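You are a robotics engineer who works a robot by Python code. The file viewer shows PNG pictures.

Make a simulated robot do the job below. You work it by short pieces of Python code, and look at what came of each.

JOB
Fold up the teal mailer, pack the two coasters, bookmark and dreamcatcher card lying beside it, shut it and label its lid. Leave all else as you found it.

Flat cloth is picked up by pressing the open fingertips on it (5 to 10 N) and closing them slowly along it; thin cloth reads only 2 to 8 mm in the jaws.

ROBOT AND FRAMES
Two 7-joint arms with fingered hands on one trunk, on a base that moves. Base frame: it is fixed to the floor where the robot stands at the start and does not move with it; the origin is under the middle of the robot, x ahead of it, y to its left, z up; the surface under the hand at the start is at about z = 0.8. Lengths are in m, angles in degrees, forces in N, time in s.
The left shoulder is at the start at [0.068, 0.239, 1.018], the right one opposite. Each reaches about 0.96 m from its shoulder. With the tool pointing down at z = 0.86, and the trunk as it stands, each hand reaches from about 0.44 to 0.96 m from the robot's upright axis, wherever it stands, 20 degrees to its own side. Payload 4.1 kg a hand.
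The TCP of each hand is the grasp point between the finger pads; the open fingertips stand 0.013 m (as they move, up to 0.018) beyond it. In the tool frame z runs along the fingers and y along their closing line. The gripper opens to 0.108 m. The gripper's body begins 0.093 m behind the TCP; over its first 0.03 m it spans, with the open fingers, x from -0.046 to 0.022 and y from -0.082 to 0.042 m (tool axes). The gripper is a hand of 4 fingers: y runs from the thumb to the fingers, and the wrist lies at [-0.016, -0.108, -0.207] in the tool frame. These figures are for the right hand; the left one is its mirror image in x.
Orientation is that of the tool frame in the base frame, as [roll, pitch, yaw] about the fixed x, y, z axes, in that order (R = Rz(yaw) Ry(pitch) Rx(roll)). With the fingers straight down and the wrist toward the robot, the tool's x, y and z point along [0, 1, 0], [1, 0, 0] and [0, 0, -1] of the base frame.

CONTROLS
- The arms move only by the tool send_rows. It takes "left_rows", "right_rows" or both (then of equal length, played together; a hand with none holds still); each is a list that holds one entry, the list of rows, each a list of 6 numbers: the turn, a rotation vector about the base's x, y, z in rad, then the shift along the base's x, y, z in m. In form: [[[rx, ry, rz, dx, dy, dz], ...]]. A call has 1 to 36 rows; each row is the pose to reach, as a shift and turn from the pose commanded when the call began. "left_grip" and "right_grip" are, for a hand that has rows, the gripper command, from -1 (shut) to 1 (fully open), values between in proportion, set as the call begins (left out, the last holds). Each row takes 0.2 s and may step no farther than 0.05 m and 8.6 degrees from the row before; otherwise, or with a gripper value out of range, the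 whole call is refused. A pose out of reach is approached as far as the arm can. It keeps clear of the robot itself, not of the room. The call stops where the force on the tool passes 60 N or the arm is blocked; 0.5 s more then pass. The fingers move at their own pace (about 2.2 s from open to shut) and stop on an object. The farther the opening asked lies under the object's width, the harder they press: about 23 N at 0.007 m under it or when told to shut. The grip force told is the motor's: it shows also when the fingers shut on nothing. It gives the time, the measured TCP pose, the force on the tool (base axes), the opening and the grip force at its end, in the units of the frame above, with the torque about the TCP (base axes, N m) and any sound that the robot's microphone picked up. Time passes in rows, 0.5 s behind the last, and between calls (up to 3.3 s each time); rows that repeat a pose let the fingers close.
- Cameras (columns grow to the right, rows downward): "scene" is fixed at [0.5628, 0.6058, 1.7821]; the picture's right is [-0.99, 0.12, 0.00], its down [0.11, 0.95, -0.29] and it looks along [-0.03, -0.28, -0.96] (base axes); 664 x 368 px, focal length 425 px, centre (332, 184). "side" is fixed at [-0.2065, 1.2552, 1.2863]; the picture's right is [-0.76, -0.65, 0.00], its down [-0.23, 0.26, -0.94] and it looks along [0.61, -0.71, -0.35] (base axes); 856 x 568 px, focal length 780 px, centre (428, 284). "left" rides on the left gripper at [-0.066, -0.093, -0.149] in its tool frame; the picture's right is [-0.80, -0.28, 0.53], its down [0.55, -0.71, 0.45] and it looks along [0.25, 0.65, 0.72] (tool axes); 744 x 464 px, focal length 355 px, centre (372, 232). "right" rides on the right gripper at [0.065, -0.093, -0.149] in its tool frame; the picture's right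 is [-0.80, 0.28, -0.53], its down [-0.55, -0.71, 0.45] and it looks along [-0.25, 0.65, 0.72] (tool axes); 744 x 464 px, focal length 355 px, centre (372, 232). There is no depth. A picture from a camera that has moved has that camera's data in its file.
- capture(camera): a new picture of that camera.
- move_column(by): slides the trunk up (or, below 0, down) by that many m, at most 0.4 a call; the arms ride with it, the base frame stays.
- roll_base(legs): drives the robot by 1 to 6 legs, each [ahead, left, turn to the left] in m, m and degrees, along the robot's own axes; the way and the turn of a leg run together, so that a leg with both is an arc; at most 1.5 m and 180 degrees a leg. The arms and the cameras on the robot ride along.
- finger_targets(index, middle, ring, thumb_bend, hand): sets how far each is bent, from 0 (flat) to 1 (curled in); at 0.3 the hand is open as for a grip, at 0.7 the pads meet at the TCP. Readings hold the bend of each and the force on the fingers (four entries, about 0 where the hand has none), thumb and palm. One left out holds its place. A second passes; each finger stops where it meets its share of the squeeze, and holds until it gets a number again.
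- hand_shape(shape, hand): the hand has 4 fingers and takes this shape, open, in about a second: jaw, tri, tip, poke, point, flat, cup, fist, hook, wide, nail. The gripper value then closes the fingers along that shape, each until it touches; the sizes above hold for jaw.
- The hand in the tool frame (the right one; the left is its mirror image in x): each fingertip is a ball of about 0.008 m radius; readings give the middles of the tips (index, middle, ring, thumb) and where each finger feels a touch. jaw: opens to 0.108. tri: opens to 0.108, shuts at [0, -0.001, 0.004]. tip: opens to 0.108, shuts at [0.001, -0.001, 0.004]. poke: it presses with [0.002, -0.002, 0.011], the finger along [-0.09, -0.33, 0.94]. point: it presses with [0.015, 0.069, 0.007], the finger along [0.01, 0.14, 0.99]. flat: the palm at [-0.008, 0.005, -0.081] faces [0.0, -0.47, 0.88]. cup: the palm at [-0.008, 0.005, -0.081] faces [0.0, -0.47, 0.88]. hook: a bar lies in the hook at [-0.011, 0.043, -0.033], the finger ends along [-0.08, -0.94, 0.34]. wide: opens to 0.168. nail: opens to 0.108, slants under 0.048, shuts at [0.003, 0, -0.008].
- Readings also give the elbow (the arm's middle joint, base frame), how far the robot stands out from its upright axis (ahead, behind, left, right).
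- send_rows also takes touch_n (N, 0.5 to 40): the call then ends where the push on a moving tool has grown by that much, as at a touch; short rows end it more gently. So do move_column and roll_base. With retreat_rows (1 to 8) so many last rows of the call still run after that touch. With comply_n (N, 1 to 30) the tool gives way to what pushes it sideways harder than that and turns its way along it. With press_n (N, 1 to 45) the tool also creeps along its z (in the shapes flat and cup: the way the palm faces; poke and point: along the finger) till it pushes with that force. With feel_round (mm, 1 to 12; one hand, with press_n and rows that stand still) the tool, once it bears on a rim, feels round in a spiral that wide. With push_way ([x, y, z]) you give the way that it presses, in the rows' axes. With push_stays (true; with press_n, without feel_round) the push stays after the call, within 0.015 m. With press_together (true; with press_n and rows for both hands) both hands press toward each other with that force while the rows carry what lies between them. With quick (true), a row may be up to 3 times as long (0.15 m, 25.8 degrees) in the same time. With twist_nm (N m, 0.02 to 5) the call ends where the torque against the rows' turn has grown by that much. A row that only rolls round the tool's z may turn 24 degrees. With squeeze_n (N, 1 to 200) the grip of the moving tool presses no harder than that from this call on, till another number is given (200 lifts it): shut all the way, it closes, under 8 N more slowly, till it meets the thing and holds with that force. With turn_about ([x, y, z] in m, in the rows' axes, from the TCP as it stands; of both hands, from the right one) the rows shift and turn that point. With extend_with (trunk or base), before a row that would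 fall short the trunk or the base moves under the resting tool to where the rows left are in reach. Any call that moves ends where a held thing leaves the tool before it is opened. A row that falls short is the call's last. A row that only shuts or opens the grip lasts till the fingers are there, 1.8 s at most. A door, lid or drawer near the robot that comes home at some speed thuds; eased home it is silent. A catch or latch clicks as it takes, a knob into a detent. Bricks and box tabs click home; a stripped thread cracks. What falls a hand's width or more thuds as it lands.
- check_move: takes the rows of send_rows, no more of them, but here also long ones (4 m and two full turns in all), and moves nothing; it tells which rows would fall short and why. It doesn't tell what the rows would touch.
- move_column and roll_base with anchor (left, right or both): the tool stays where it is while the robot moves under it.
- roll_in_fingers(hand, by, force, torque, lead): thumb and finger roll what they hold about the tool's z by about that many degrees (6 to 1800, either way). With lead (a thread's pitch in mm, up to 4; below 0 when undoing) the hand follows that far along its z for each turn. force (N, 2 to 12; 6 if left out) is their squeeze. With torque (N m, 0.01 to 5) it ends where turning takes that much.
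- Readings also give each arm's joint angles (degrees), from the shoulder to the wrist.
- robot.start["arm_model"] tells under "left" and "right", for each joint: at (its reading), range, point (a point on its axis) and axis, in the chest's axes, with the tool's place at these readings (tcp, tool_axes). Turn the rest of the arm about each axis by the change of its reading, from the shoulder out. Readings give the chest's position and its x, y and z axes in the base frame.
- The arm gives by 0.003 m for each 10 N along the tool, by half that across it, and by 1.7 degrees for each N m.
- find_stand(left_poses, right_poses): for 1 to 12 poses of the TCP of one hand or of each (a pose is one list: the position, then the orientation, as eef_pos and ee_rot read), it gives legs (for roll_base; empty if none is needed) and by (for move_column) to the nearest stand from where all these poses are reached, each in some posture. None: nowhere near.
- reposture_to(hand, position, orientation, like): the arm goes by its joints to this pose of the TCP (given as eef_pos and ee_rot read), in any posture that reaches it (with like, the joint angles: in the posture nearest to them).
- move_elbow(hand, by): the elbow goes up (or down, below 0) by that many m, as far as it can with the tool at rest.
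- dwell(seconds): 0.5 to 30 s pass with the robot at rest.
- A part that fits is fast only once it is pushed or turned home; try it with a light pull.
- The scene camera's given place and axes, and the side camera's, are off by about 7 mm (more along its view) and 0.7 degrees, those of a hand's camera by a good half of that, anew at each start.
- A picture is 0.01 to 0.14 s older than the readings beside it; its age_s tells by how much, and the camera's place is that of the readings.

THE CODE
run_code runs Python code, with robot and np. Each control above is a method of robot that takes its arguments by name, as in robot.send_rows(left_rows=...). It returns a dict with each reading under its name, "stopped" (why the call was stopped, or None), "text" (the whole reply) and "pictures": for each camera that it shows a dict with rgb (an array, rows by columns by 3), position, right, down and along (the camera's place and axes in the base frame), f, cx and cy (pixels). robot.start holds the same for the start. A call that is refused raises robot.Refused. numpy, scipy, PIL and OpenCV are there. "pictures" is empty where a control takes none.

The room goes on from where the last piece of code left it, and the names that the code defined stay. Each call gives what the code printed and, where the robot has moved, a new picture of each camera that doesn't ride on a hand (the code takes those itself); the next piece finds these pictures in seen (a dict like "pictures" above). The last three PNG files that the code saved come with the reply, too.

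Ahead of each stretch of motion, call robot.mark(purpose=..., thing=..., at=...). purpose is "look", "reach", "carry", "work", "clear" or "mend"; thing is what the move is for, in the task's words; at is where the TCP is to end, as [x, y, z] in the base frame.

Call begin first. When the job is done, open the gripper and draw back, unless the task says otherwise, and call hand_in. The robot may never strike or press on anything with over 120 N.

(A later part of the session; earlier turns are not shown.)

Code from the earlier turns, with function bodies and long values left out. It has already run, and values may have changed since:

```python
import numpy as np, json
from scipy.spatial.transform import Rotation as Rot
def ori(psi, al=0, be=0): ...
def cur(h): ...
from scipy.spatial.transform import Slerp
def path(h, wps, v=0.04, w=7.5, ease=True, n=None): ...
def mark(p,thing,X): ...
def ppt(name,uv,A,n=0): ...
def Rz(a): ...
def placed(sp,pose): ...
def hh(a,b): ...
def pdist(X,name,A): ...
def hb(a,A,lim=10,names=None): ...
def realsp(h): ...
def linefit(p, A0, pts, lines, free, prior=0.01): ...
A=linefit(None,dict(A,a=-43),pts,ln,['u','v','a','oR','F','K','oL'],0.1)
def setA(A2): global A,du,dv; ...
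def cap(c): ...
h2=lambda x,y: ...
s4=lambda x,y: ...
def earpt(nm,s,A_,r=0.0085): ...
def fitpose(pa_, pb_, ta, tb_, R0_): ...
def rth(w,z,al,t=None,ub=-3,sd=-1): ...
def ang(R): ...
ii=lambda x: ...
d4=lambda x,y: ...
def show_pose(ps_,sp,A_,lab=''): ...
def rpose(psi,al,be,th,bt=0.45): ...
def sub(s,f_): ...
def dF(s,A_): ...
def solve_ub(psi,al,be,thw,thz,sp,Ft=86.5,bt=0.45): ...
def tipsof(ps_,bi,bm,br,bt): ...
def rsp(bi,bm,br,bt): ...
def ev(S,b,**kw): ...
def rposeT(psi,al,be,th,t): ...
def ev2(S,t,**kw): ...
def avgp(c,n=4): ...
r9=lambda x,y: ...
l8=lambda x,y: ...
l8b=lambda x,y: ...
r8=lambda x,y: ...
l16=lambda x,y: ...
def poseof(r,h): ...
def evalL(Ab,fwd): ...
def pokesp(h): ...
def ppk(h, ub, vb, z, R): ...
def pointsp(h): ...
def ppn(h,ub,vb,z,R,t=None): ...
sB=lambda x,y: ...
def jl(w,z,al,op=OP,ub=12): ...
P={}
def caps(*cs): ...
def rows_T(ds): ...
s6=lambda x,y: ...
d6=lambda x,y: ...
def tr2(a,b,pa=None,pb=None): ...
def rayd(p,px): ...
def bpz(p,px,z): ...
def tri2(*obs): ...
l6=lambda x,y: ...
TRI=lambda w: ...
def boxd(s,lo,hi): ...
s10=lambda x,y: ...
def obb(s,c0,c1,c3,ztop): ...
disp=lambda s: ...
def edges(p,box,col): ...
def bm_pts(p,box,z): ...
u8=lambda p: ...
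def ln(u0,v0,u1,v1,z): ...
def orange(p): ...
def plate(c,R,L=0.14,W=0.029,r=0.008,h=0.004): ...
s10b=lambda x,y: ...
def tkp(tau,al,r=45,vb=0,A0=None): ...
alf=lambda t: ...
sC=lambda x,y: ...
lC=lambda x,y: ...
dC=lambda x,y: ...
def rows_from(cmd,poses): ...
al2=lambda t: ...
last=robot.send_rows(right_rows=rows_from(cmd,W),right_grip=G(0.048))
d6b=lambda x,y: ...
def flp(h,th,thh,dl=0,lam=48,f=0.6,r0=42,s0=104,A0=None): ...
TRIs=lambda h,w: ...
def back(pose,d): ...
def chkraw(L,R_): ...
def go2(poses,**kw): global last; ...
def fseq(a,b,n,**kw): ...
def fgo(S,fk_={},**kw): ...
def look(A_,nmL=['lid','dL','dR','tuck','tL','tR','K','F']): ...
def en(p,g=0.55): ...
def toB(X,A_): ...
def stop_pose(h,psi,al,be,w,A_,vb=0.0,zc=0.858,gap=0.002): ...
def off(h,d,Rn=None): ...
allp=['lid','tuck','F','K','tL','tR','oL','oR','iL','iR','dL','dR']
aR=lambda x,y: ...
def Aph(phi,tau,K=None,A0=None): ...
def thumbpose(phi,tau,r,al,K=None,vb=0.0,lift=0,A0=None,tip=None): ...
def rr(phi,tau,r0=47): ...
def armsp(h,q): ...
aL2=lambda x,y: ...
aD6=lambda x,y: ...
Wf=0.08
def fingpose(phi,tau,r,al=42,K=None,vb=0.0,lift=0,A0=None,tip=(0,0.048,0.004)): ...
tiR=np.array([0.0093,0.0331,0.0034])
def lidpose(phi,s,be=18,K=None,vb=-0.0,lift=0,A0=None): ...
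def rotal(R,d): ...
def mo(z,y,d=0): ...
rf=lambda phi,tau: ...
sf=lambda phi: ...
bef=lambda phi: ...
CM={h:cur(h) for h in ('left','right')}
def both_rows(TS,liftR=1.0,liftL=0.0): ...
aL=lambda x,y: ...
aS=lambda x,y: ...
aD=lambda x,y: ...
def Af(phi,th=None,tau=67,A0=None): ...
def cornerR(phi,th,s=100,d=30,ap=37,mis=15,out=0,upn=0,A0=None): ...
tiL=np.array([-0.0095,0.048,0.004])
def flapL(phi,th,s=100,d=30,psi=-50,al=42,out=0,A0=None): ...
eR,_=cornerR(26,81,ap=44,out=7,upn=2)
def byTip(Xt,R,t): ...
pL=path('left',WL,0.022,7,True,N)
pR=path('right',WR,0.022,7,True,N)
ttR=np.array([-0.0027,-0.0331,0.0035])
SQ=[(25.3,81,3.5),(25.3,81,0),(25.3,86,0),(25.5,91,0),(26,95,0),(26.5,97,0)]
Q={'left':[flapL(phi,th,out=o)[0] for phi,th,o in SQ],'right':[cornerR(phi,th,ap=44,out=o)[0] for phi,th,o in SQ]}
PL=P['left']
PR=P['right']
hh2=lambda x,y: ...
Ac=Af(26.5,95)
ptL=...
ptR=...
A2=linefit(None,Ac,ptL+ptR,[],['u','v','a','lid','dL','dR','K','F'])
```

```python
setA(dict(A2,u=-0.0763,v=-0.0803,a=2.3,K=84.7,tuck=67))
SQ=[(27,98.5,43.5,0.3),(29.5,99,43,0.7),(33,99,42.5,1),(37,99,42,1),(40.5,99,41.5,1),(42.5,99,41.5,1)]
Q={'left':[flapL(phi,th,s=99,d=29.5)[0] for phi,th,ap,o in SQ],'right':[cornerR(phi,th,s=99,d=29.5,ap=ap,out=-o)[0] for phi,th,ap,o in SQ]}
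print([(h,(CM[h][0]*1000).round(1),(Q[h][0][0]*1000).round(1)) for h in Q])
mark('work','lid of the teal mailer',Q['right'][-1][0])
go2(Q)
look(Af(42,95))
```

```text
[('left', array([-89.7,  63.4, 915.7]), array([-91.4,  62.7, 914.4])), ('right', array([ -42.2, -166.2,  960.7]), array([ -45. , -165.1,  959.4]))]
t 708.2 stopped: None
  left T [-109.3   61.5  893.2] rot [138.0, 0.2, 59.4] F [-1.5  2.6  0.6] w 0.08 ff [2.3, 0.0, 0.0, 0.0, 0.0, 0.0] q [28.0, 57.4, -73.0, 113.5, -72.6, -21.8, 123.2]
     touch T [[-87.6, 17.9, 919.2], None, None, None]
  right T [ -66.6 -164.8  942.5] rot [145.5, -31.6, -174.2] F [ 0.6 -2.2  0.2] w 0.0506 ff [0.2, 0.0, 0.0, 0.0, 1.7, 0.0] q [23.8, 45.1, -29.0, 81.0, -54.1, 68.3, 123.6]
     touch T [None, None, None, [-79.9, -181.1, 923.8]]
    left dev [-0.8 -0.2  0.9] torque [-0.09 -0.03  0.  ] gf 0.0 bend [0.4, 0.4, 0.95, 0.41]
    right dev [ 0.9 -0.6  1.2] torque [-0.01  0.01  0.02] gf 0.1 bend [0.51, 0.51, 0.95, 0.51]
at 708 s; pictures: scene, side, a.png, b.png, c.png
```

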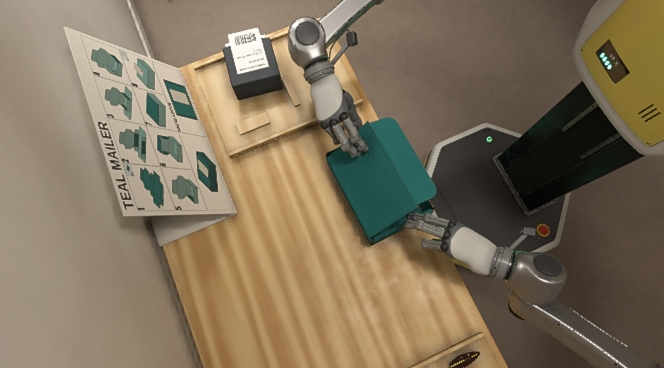

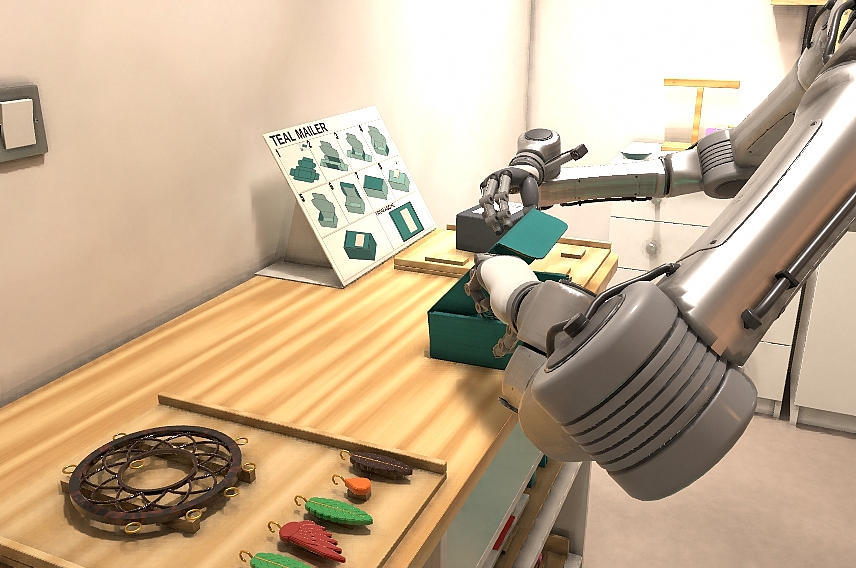

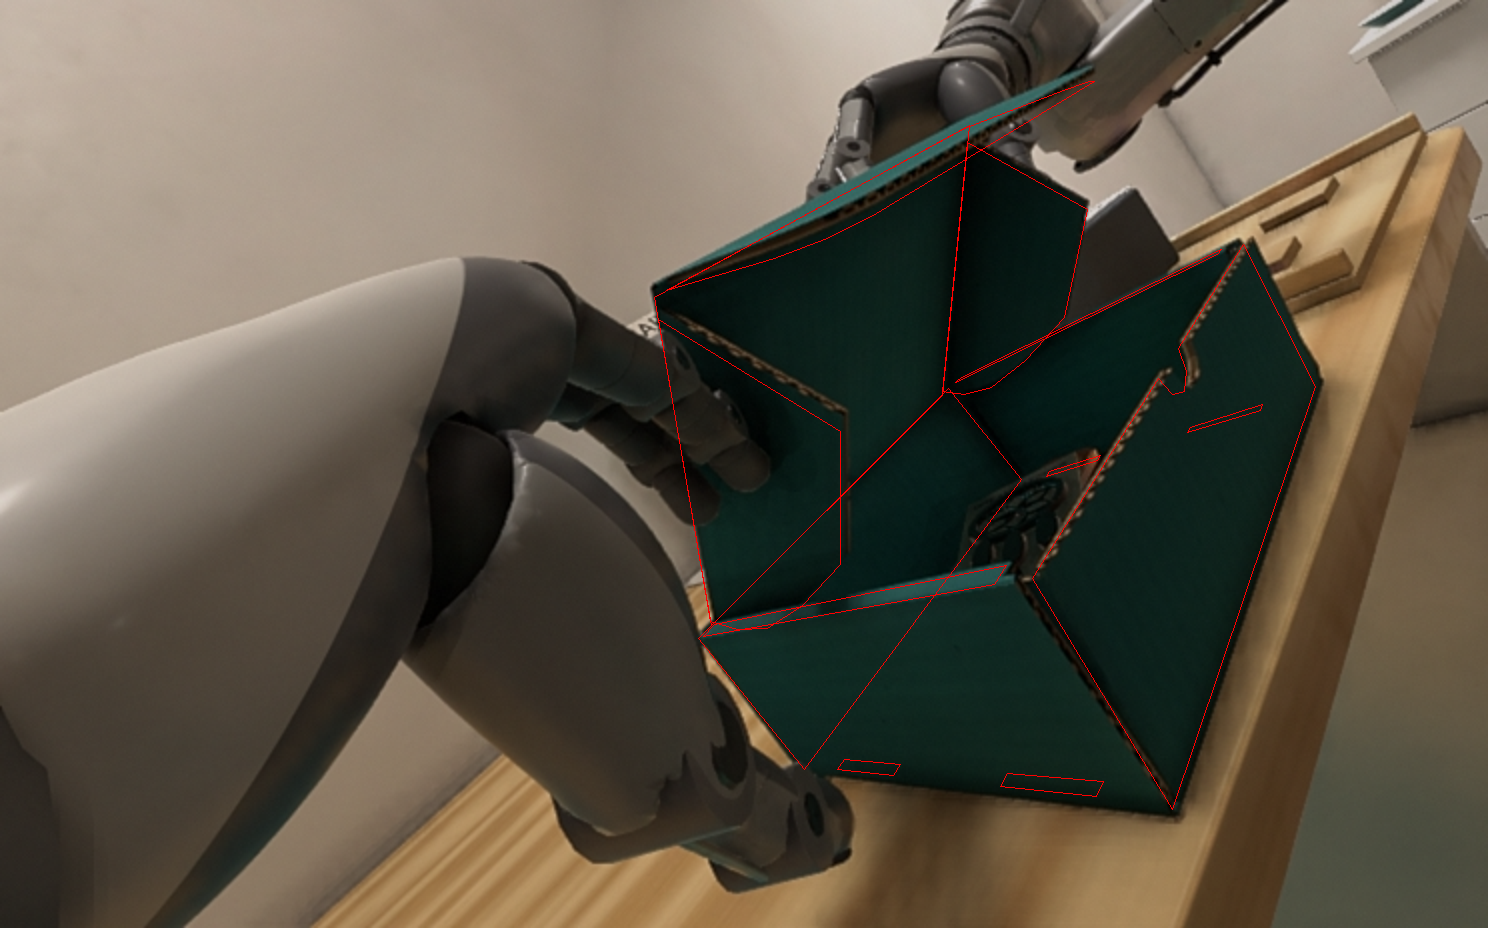

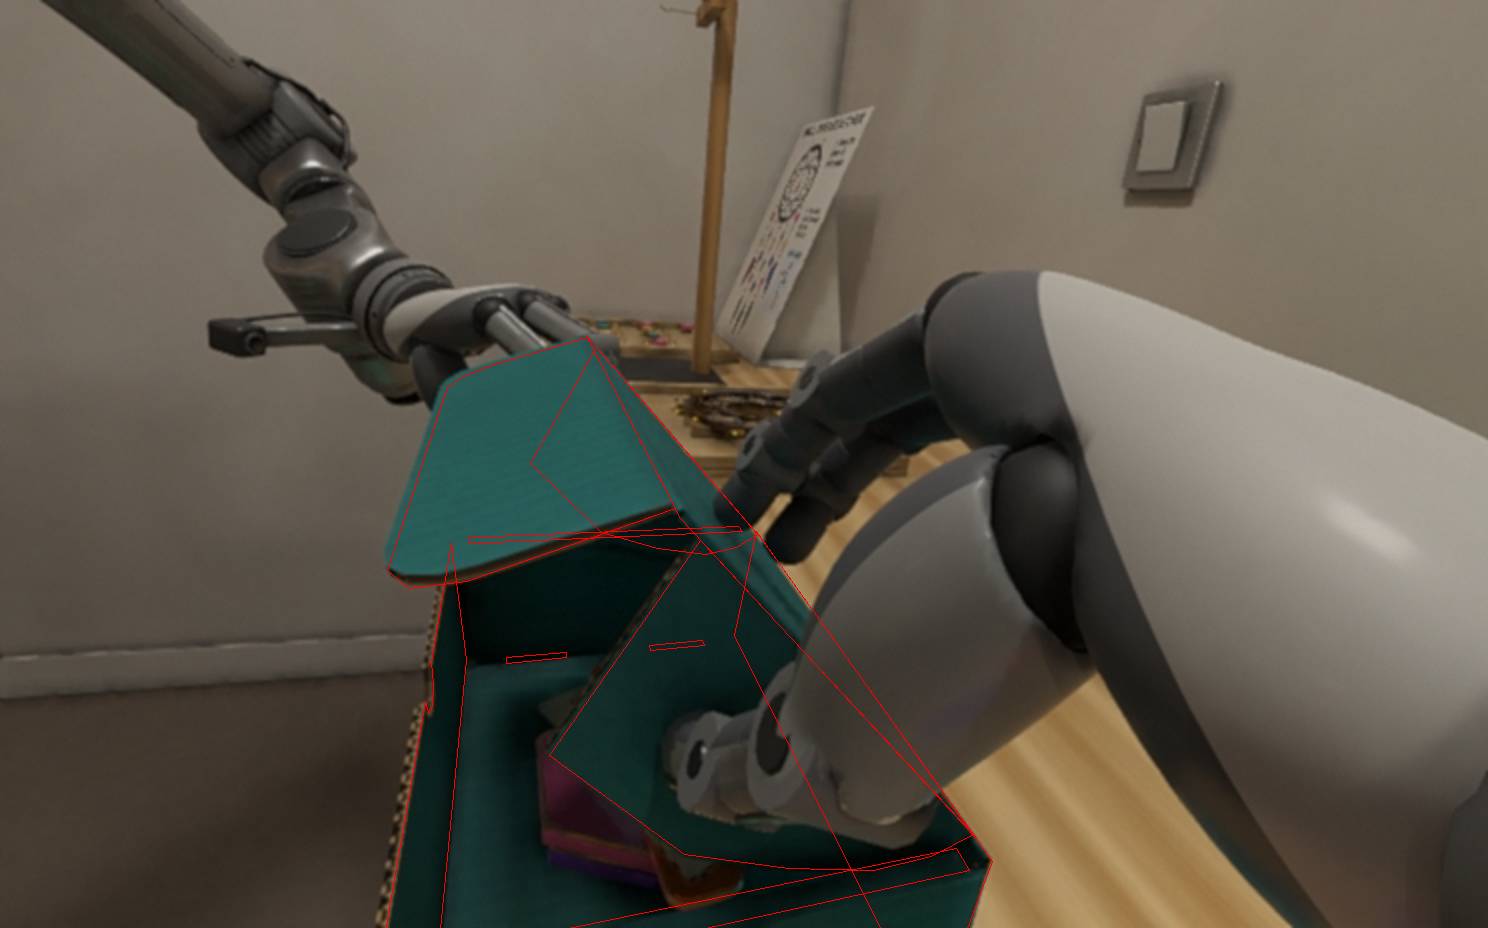

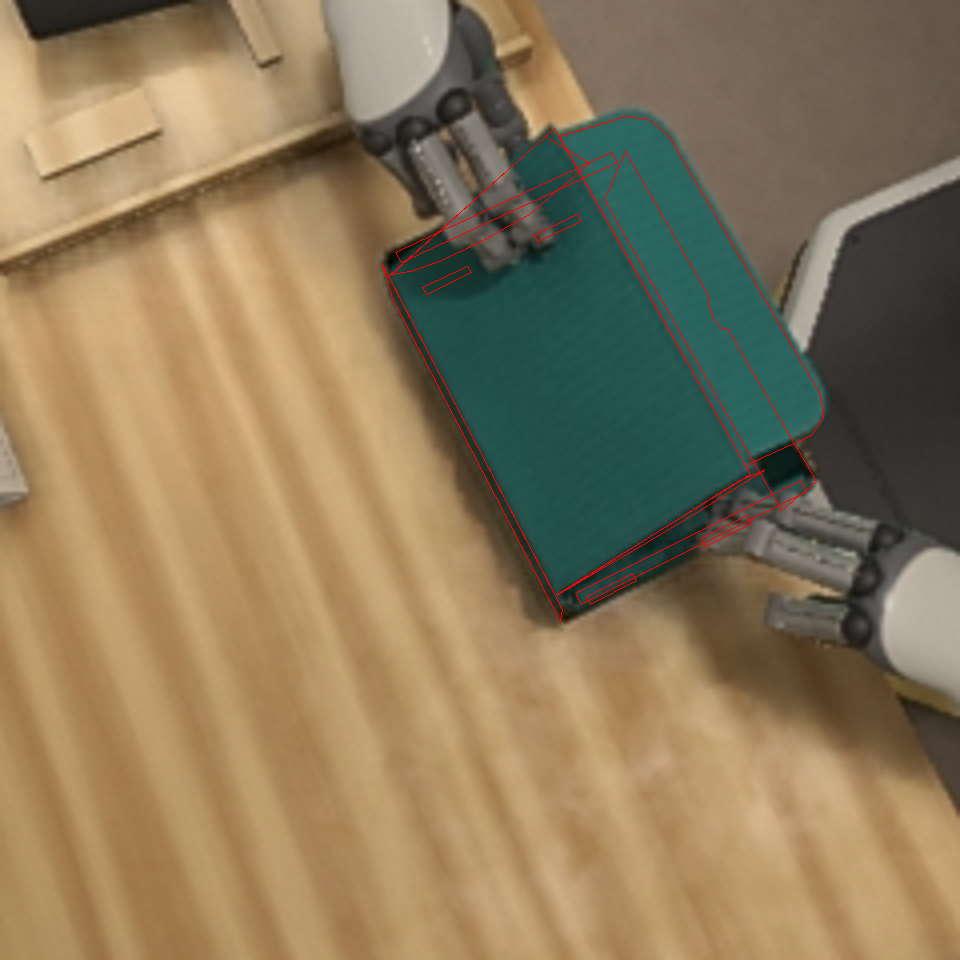

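```python
def holdR(phi,ap,s,vb,gam=None,n=10.5,A0=None):
    A_=Af(phi,89,A0=A0);dv_=Rz(A_['a'])@np.array([0,1.,0])
    gam=90-phi-15 if gam is None else gam
    R=Rot.from_rotvec(dv_*np.radians(gam)).as_matrix()@Rz(A_['a'])@ori(79,ap)
    return (ppt('lid',(142.5+s,vb),A_,-n)-R@tiR,R),A_
SQ=[(45,99,41,1),(49,99,40.5,1),(53,99,40,1),(56,99,40,1),(57.5,99,40,1)]
Q={'left':[flapL(phi,th,s=99,d=29.5)[0] for phi,th,ap,o in SQ],'right':[cornerR(phi,th,s=99,d=29.5,ap=ap,out=-o)[0] for phi,th,ap,o in SQ]}
pe=Q['right'][-1];qi=pdist((pe[0]+pe[1]@tiR)[None],'lid',Af(57.5))[1][0];print('index in lid frame',qi)
s_i,vb_i,n_i=qi[0]-142.5,qi[1],-qi[2]
# ease the flaps out: right thumb backs off by turning about the index, left finger backs off alike
for ap,o in ((36,2.5),(31,5.5),(25,10),(20,14),(17,16)):
    Q['right'].append(holdR(57.5,ap,s_i,vb_i+9*np.radians(40-ap)*0.5,n=n_i)[0])
    Q['left'].append(flapL(57.5,99,s=99+o*0.0,d=29.5-o*0.3,out=o)[0])
for a_,b_ in zip(Q['left'],Q['right']):
    tt=pdist((b_[0]+b_[1]@ttR)[None],'lid',Af(57.5))[1][0];tl=pdist((a_[0]+a_[1]@tiL)[None],'lid',Af(57.5))[1][0]
    print(tt.round(1),tl.round(1),hb(placed(TRIs('left',Wf),a_),Af(57.5,89),12,['tL','oL','F','tuck']),hb(placed(TRIs('right',0.05),b_),Af(57.5,89),12,['tR','oR','F','tuck']))
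print(robot.check_move(**{h+'_rows':rows_from(CM[h],Q[h]) for h in Q})['text'][:80])
```

```text
index in lid frame [254.57661018 -54.75503927  -9.92791975]
[ 245.8 -106.8    8.5] [245.8 107.8   8.5] {} {}
[ 245.  -106.8   15.7] [245.  107.8  15.7] {} {}
[ 243.6 -106.8   22.8] [243.6 107.8  22.8] {} {}
[ 242.3 -106.8   28.1] [242.3 107.8  28.1] {} {}
[ 241.5 -106.8   30.7] [241.5 107.8  30.7] {} {}
[ 243.  -109.2   27.3] [241.5 110.4  30. ] {} {}
[ 244.8 -112.    22.8] [241.5 113.5  29.1] {} {}
[ 247.  -114.7   17.1] [241.5 118.2  27.7] {} {}
[ 248.8 -116.5   12.1] [241.5 122.4  26.6] {} {}
[ 249.8 -117.4    8.9] [241.5 124.5  26. ] {} {}
every row is in reach
left fingertips at the last pose, as now bent (base frame)
at 708 s; pictures: scene, side
```

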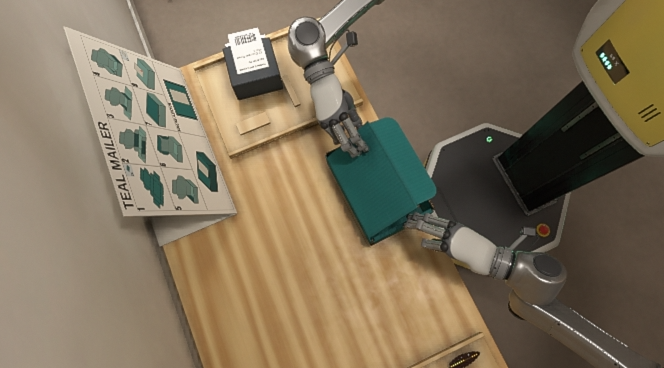

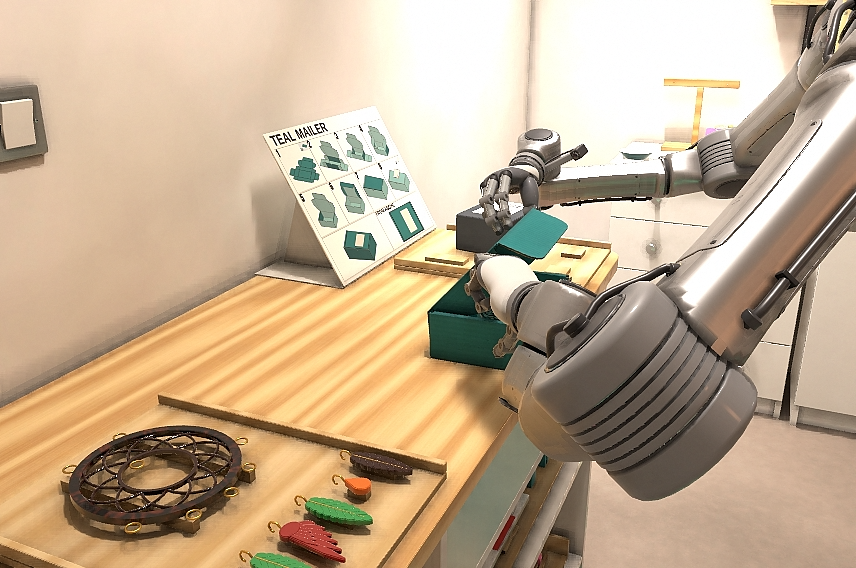

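```python
mark('work','lid of the teal mailer',Q['right'][-1][0])
go2(Q)
look(Af(57,89))
print(last['left_fingertips'],last['right_fingertips'])
```

```text
t 710.8 stopped: None
  left T [-115.9   78.1  872.6] rot [138.1, 0.2, 59.1] F [ 0.  -0.3  0. ] w 0.0799 ff [0.1, 0.0, 0.1, 0.1, 0.0, 0.0] q [25.4, 58.6, -71.0, 111.0, -84.2, -20.0, 134.1]
  right T [ -80.7 -167.5  931.7] rot [166.5, -17.3, -172.5] F [ 0.5 -0.1  1.7] w 0.0498 ff [1.7, 0.1, 0.0, 0.0, 0.0, 0.0] q [32.6, 51.9, -37.2, 89.2, -69.6, 68.7, 127.3]
     touch T [[-89.1, -128.9, 931.1], None, None, None]
    left dev [ 1.2 -0.1  1.2] torque [-0.02  0.04  0.  ] gf 0.0 bend [0.4, 0.4, 0.95, 0.41]
    right dev [ 0.1 -0.2  0.9] torque [ 0.07  0.03 -0.04] gf 0.0 bend [0.52, 0.51, 0.95, 0.51]
[[-0.0108, 0.0488, 0.003], [0.0098, 0.0479, 0.004], [0.0272, -0.0073, -0.06], [0.0049, -0.0475, 0.0026]] [[0.0106, 0.0317, 0.0043], [-0.0094, 0.033, 0.0041], [-0.0273, -0.0083, -0.0595], [-0.003, -0.0333, 0.0026]]
at 711 s; pictures: scene, side, a.png, b.png, c.png
```

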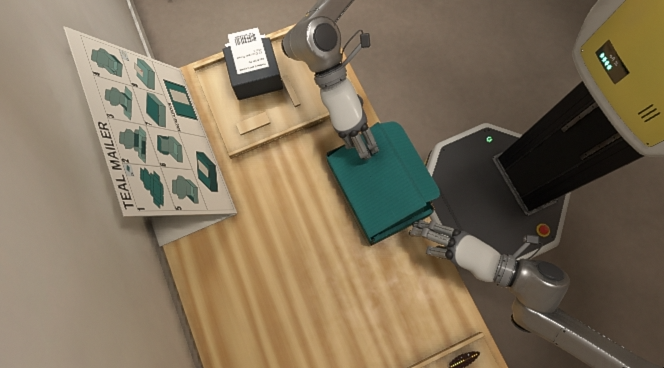

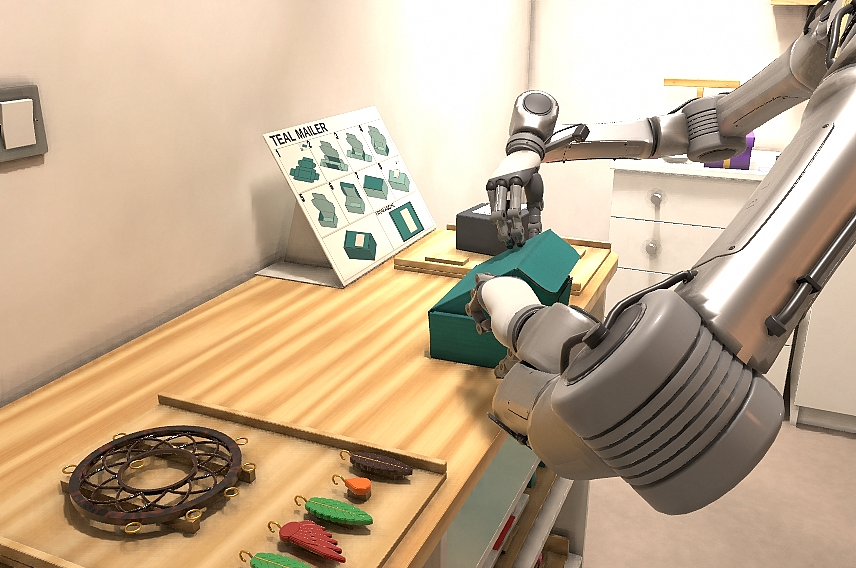

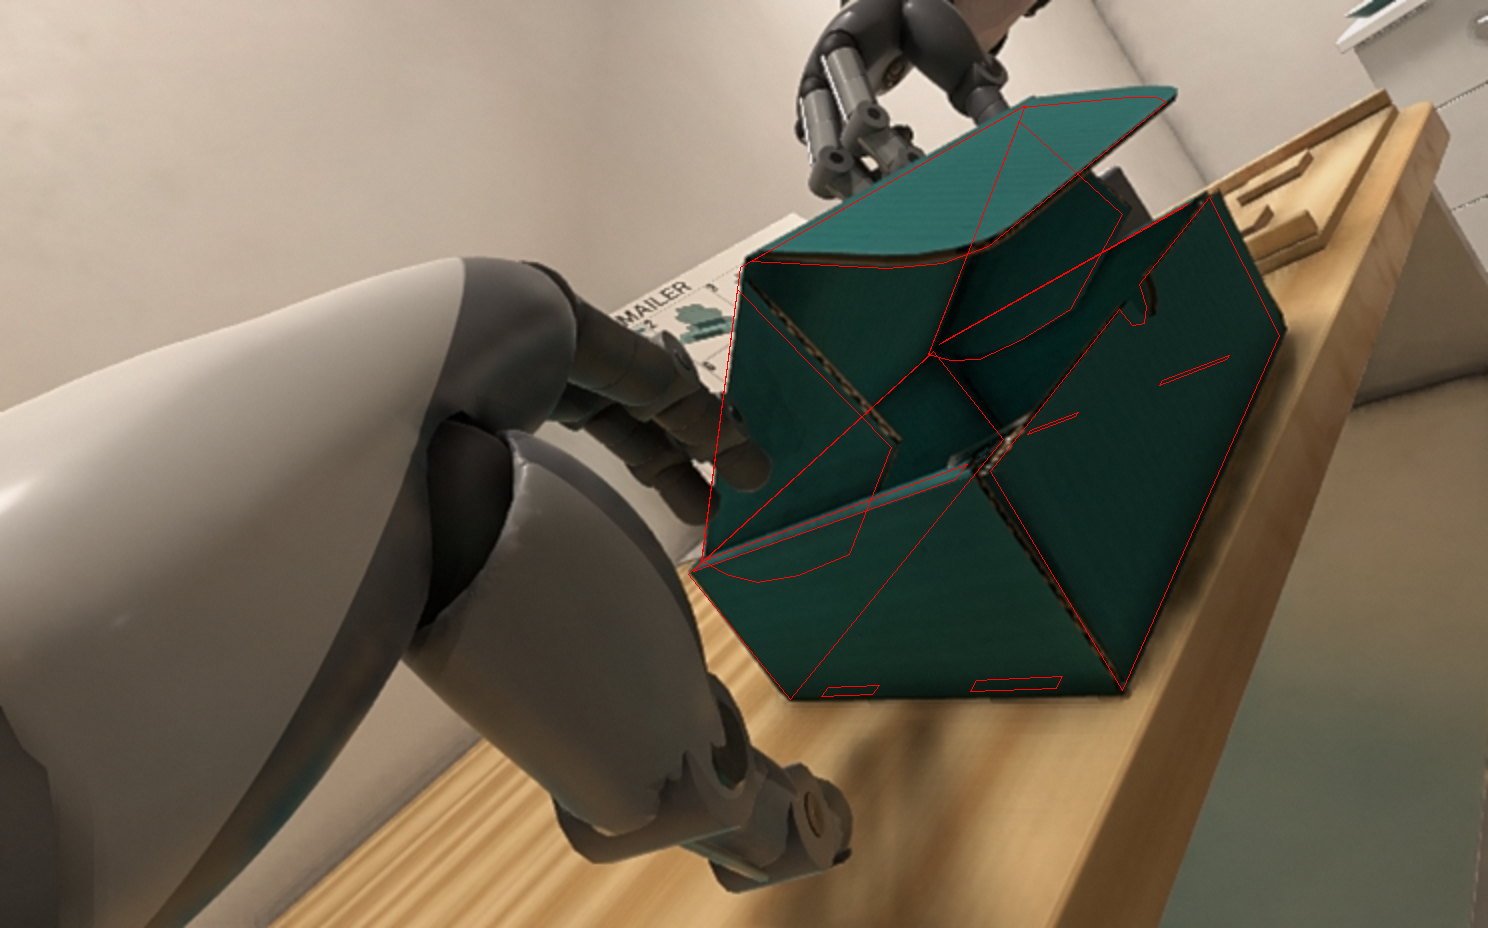

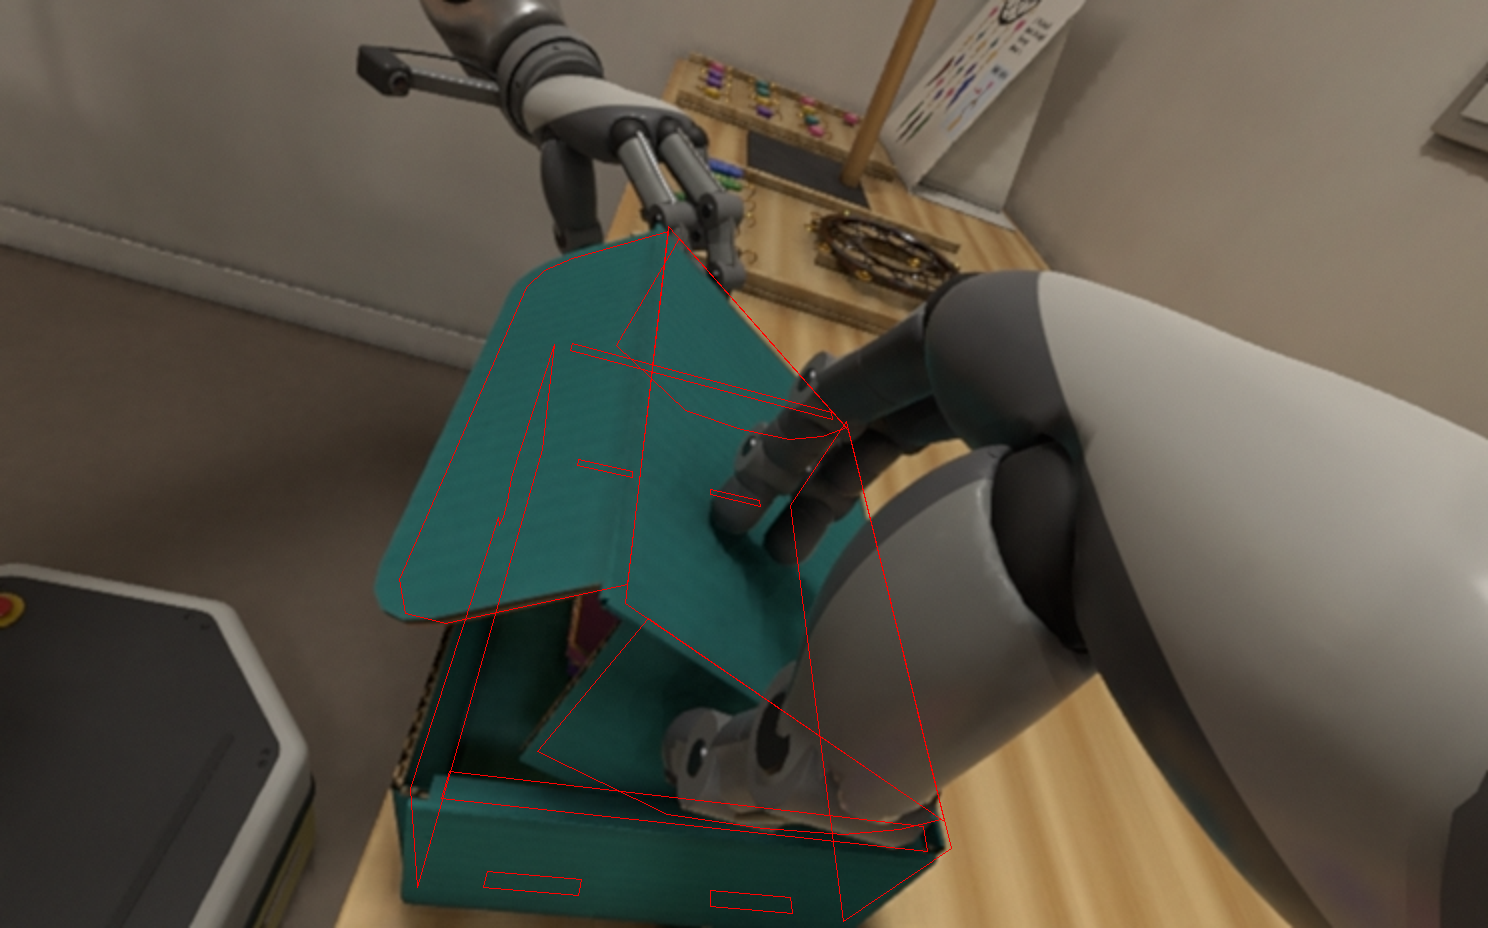

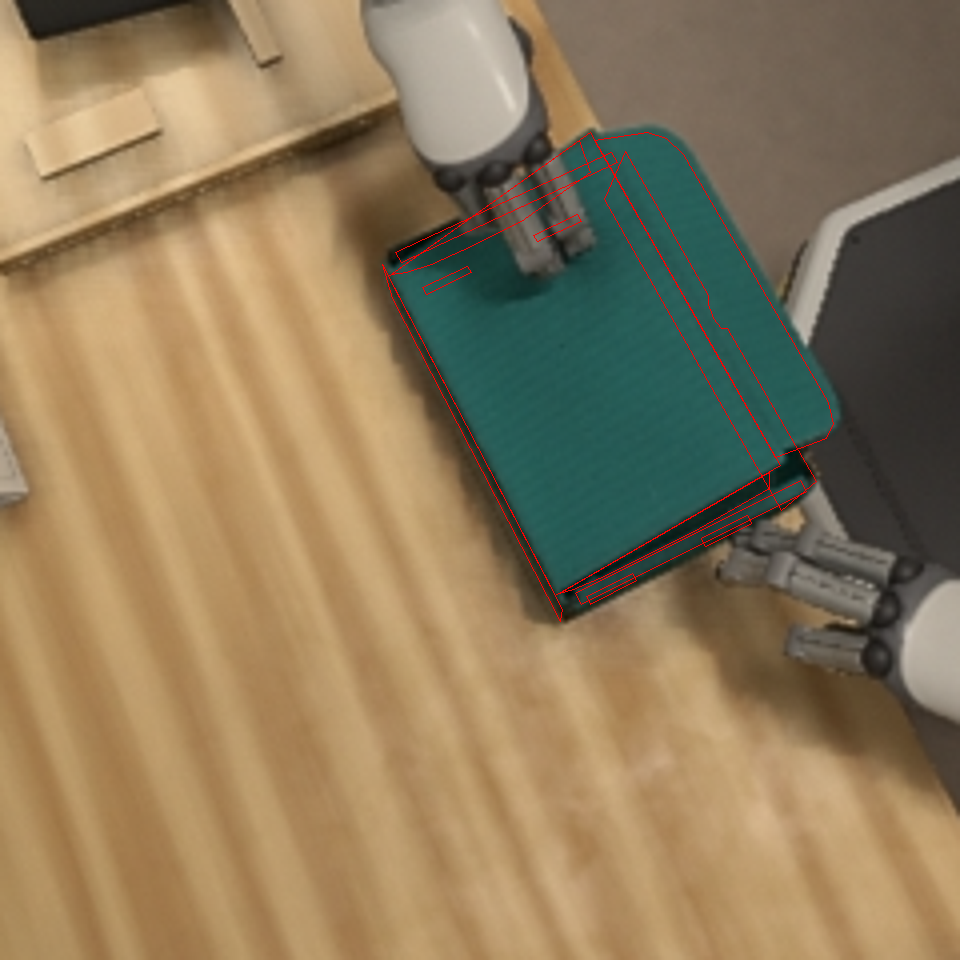

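```python
PL=P['left'];PR=P['right']
Ac=Af(56.5,89)
ptL=[('dR',(259,-162),0,hh2(1131,208),PL),('dL',(259,162),0,hh2(899,438),PL),('lid',(287,102.5),0,hh2(745,260),PL),('lid',(287,-102.5),0,hh2(1033,98),PL),('F',(-142.5,-110.5),0,hh2(1218,192),PL),('F',(-142.5,110.5),0,hh2(985,470),PL),('base',(-74,113),0,hh2(1127,697),PL),('base',(74,113),0,hh2(788,700),PL),('K',(142.5,110.5),0,hh2(690,570),PL),('base',(-74,-113),0,hh2(1287,328),PL),('tuck',(346,-88),0,hh2(1177,95),PL)]
ptR=[('dR',(259,-162),0,hh2(520,760),PR),('lid',(287,-102.5),0,hh2(604,602),PR),('lid',(287,102.5),0,hh2(661,227),PR),('F',(-142.5,-110.5),0,hh2(393,788),PR),('K',(142.5,-110.5),0,hh2(945,848),PR),('tuck',(331,-97.5),0,hh2(430,620),PR),('base',(-74,-113),0,hh2(402,900),PR)]
linefit(None,Ac,ptL,[],['u','v','a','z','lid','dL','dR','K','F','tuck'])
linefit(None,Ac,ptR,[],['u','v','a','z','lid','dR','tuck','K','F'])
A2=linefit(None,Ac,ptL+ptR,[],['u','v','a','lid','dL','dR','K','F','tuck'])
s=realsp('right');dd,q=pdist(s[0],'lid',A2);dd=(dd-s[1])*1000
print([(l,round(float(d),1),q_.round(1).tolist()) for l,d,q_ in zip(s[2],dd,q) if d<9])
pe=CM['right'];print('cmd index',pdist((pe[0]+pe[1]@tiR)[None],'lid',A2)[1][0])
```

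```text
{'u': np.float64(-79.7), 'v': np.float64(-80.0), 'a': np.float64(1.8), 'z': np.float64(1.3), 'lid': np.float64(62.1), 'dL': np.float64(91.4), 'dR': np.float64(89.5), 'K': np.float64(85.3), 'F': np.float64(87.7), 'tuck': np.float64(68.7)} res [ 0.1  0.1  0.8  0.7 -0.7  0.2  0.5 -1.  -2.7  0.2  0.7 -0.8 -1.5 -0.
  0.5  0.6  0.4  0.4  1.2 -0.4 -1.2 -0.1]
{'u': np.float64(-79.7), 'v': np.float64(-81.3), 'a': np.float64(2.2), 'z': np.float64(0.9), 'lid': np.float64(62.7), 'dR': np.float64(86.9), 'tuck': np.float64(67.0), 'K': np.float64(84.6), 'F': np.float64(85.7)} res [ 0.5  0.1  1.4  0.  -0.1 -1.3  0.  -0.4 -0.8  0.7 -1.9  1.4  0.1 -1.5]
{'u': np.float64(-78.8), 'v': np.float64(-81.3), 'a': np.float64(1.8), 'lid': np.float64(61.8), 'dL': np.float64(91.1), 'dR': np.float64(86.7), 'K': np.float64(85.2), 'F': np.float64(86.1), 'tuck': np.float64(68.0)} res [ 0.7 -0.4  1.   0.9  0.1  1.3  0.1  0.2 -0.1  0.3  5.4 -0.7 -0.8 -0.
  1.8  0.6  1.9  0.7  1.2  0.5 -1.9 -0.3 -0.2 -0.2  1.6 -0.3  1.5 -0.9
  1.5 -0.3 -2.   2.3 -0.8  1.3  0.4 -1.7]
[('i3', 1.7, [253.0, -53.1, -10.0]), ('m3', 7.5, [234.0, -55.6, -15.8]), ('t3', 7.6, [246.7, -117.2, 6.1])]
cmd index [251.64156317 -52.06342362 -10.74246381]
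at 711 s; pictures: none, as the robot has not moved
```

```python
setA(dict(A2,u=-0.0792,v=-0.081,a=1.9,K=85,F=86,tuck=68))
VB=-32
rf=lambda phi,tau:38-9*np.radians(phi+tau-125)
fp=lambda phi,tau,lift=2.7:fingpose(phi,tau,rf(phi,tau),42,vb=VB,lift=lift)[0]
pl,Rl=cur('left');f0=fp(57,68,9)
sll=Slerp([0,1],Rot.from_matrix([Rl,f0[1]]))
i0=pl+Rl@tiL;iE=f0[0]+f0[1]@tiL;print(i0,iE)
WL=[byTip([-0.14,0.047,0.932],sll(0.2).as_matrix(),tiL),byTip([-0.182,-0.005,0.955],sll(0.6).as_matrix(),tiL),byTip(iE+[-0.012,0.03,0.012],sll(0.95).as_matrix(),tiL),f0]
pL=path('left',WL,0.028,7)
TS=[(57,70),(57,79),(57.3,88),(58,96),(59,101),(59.5,103)]
pL+= [fp(*t) for t in TS]
s_i,vb_i,n_i=251.6-142.5,-52.1,10.7
def hR(phi,ap): return holdR(phi,ap,s_i-9*np.radians(phi-57)*0.45,vb_i+9*np.radians(17-ap)*0.8,gam=float(np.interp(phi,[57,90],[17.5,0])),n=n_i)[0]
n0=len(pL)-len(TS)
pR=[hR(57,17-9*min(1,(k+1)/n0)) for k in range(n0)]+[hR(phi,8) for phi,tau in TS]
print((CM['right'][0]*1000).round(1),(hR(57,17)[0]*1000).round(1),np.degrees(Rot.from_matrix(hR(57,17)[1]@CM['right'][1].T).magnitude()))
As=[Af(57,89,68)]*n0+[Af(phi,89,tau) for phi,tau in TS]
for a_,b_,A_ in zip(pL,pR,As):
    sL=placed(TRIs('left',Wf),a_);sR=placed(TRIs('right',0.05),b_)
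    print((a_[0]*1000).round(),hb(sL,A_,14,allp),hh(sL,sR)[0])
print((toB(ppt('tuck',(349,0),As[-1]),A)*1000).round(1),(toB(ppt('F',(-142.5,50),A),A)*1000).round(1))
CM['left']=(pl,Rl)
print(robot.check_move(left_rows=rows_from(CM['left'],pL+[fp(72,100)]),right_rows=rows_from(CM['right'],pR+[hR(72,5)]))['text'][:200])
```

```text
[-0.09708233  0.04330828  0.9017117 ] [-0.16004721 -0.12520481  0.9403151 ]
[ -80.8 -167.3  930.8] [ -81.2 -167.   930.6] 0.40000000000000097
[-129.   78.  881.] {} 165
[-152.   78.  896.] {} 168
[-172.   77.  906.] {} 173
[-193.   61.  916.] {} 168
[-210.   37.  923.] {} 157
[-216.   12.  926.] {} 143
[-215.  -12.  926.] {} 125
[-214.  -40.  925.] {} 107
[-212.  -67.  924.] {} 92
[-209.  -92.  922.] {} 79
[-202. -109.  915.] {} 67
[-199. -117.  911.] {'tuck': (9, 'i3')} 62
[-194. -117.  905.] {'tuck': (3, 'i3')} 58
[-191. -117.  900.] {'tuck': (3, 'i3')} 55
[-187. -117.  896.] {'tuck': (3, 'm3')} 51
[-184. -116.  891.] {'tuck': (3, 'm3')} 48
[-182. -116.  888.] {'tuck': (3, 'i3')} 46
[-181. -116.  886.] {'tuck': (3, 'i3')} 45
[[-63.2   0.  883.4]] [[-78.8  50.  869.3]]
every row is in reach
left fingertips at the last pose, as now bent (base frame): [[0.356, 0.288, 0.884], [0.35, 0.306, 0.884], [0.265, 0.296, 0.895], [0.283, 0.279, 0.821]]
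right fingertips at the la
at 711 s; pictures: scene, side
```

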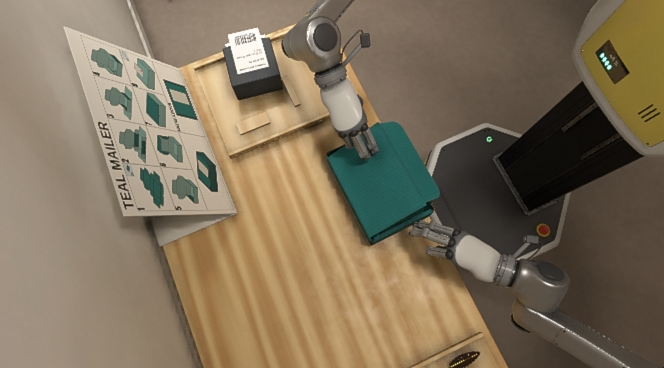

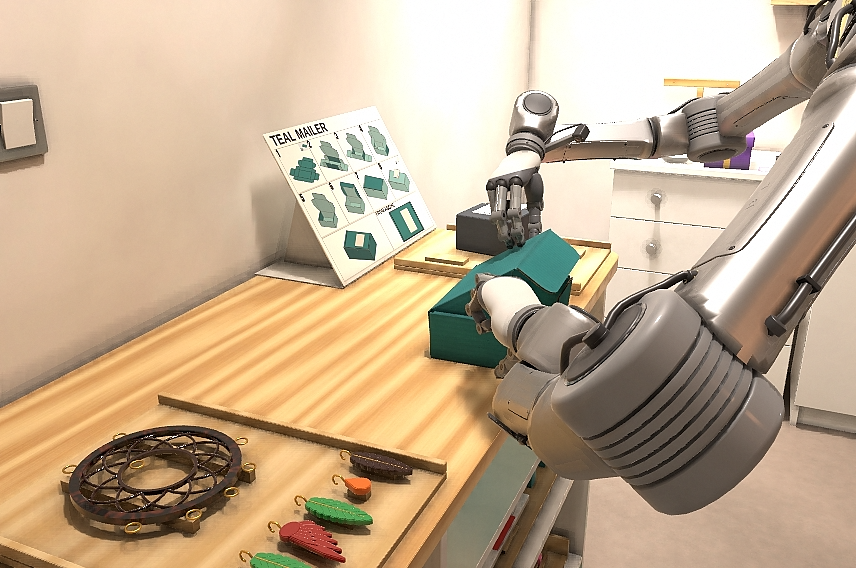

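```python
dR_=CM['right'][0]-hR(57,17)[0]
def hR2(phi,ap):
    p=hR(phi,ap);return (p[0]+dR_,p[1])
mark('reach','tuck flap of the teal mailer',pL[n0-1][0])
pR=[CM['right']]*n0+[hR2(phi,17) for phi,tau in TS]
go2({'left':pL,'right':pR})
look(Af(59.5,89,103))
```

```text
t 714.9 stopped: None
  left T [-183.4 -117.2  886.7] rot [137.9, 0.0, 108.7] F [-2.  -0.8  0.7] w 0.0798 ff [2.8, 0.1, 0.1, 0.0, 0.1, 0.0] q [11.2, 0.9, -80.3, 99.0, -68.0, -89.0, 80.3]
     touch T [[-137.2, -123.8, 912.5], None, None, None]
  right T [ -83.3 -168.9  928.8] rot [166.0, -15.9, -172.9] F [ 1.1 -1.1  1.5] w 0.0504 ff [1.7, 0.1, 0.0, 0.0, 0.1, 0.0] q [31.4, 52.2, -36.8, 90.2, -70.2, 67.3, 126.5]
     touch T [[-92.1, -131.0, 928.5], None, None, None]
    left dev [-2.3 -0.8  0.6] torque [ 0.01 -0.15 -0.05] gf 0.0 bend [0.41, 0.4, 0.95, 0.41]
    right dev [ 0.2 -1.5  1.9] torque [ 0.04  0.01 -0.01] gf 0.0 bend [0.51, 0.51, 0.95, 0.51]
at 715 s; pictures: scene, side, a.png, b.png, c.png
```

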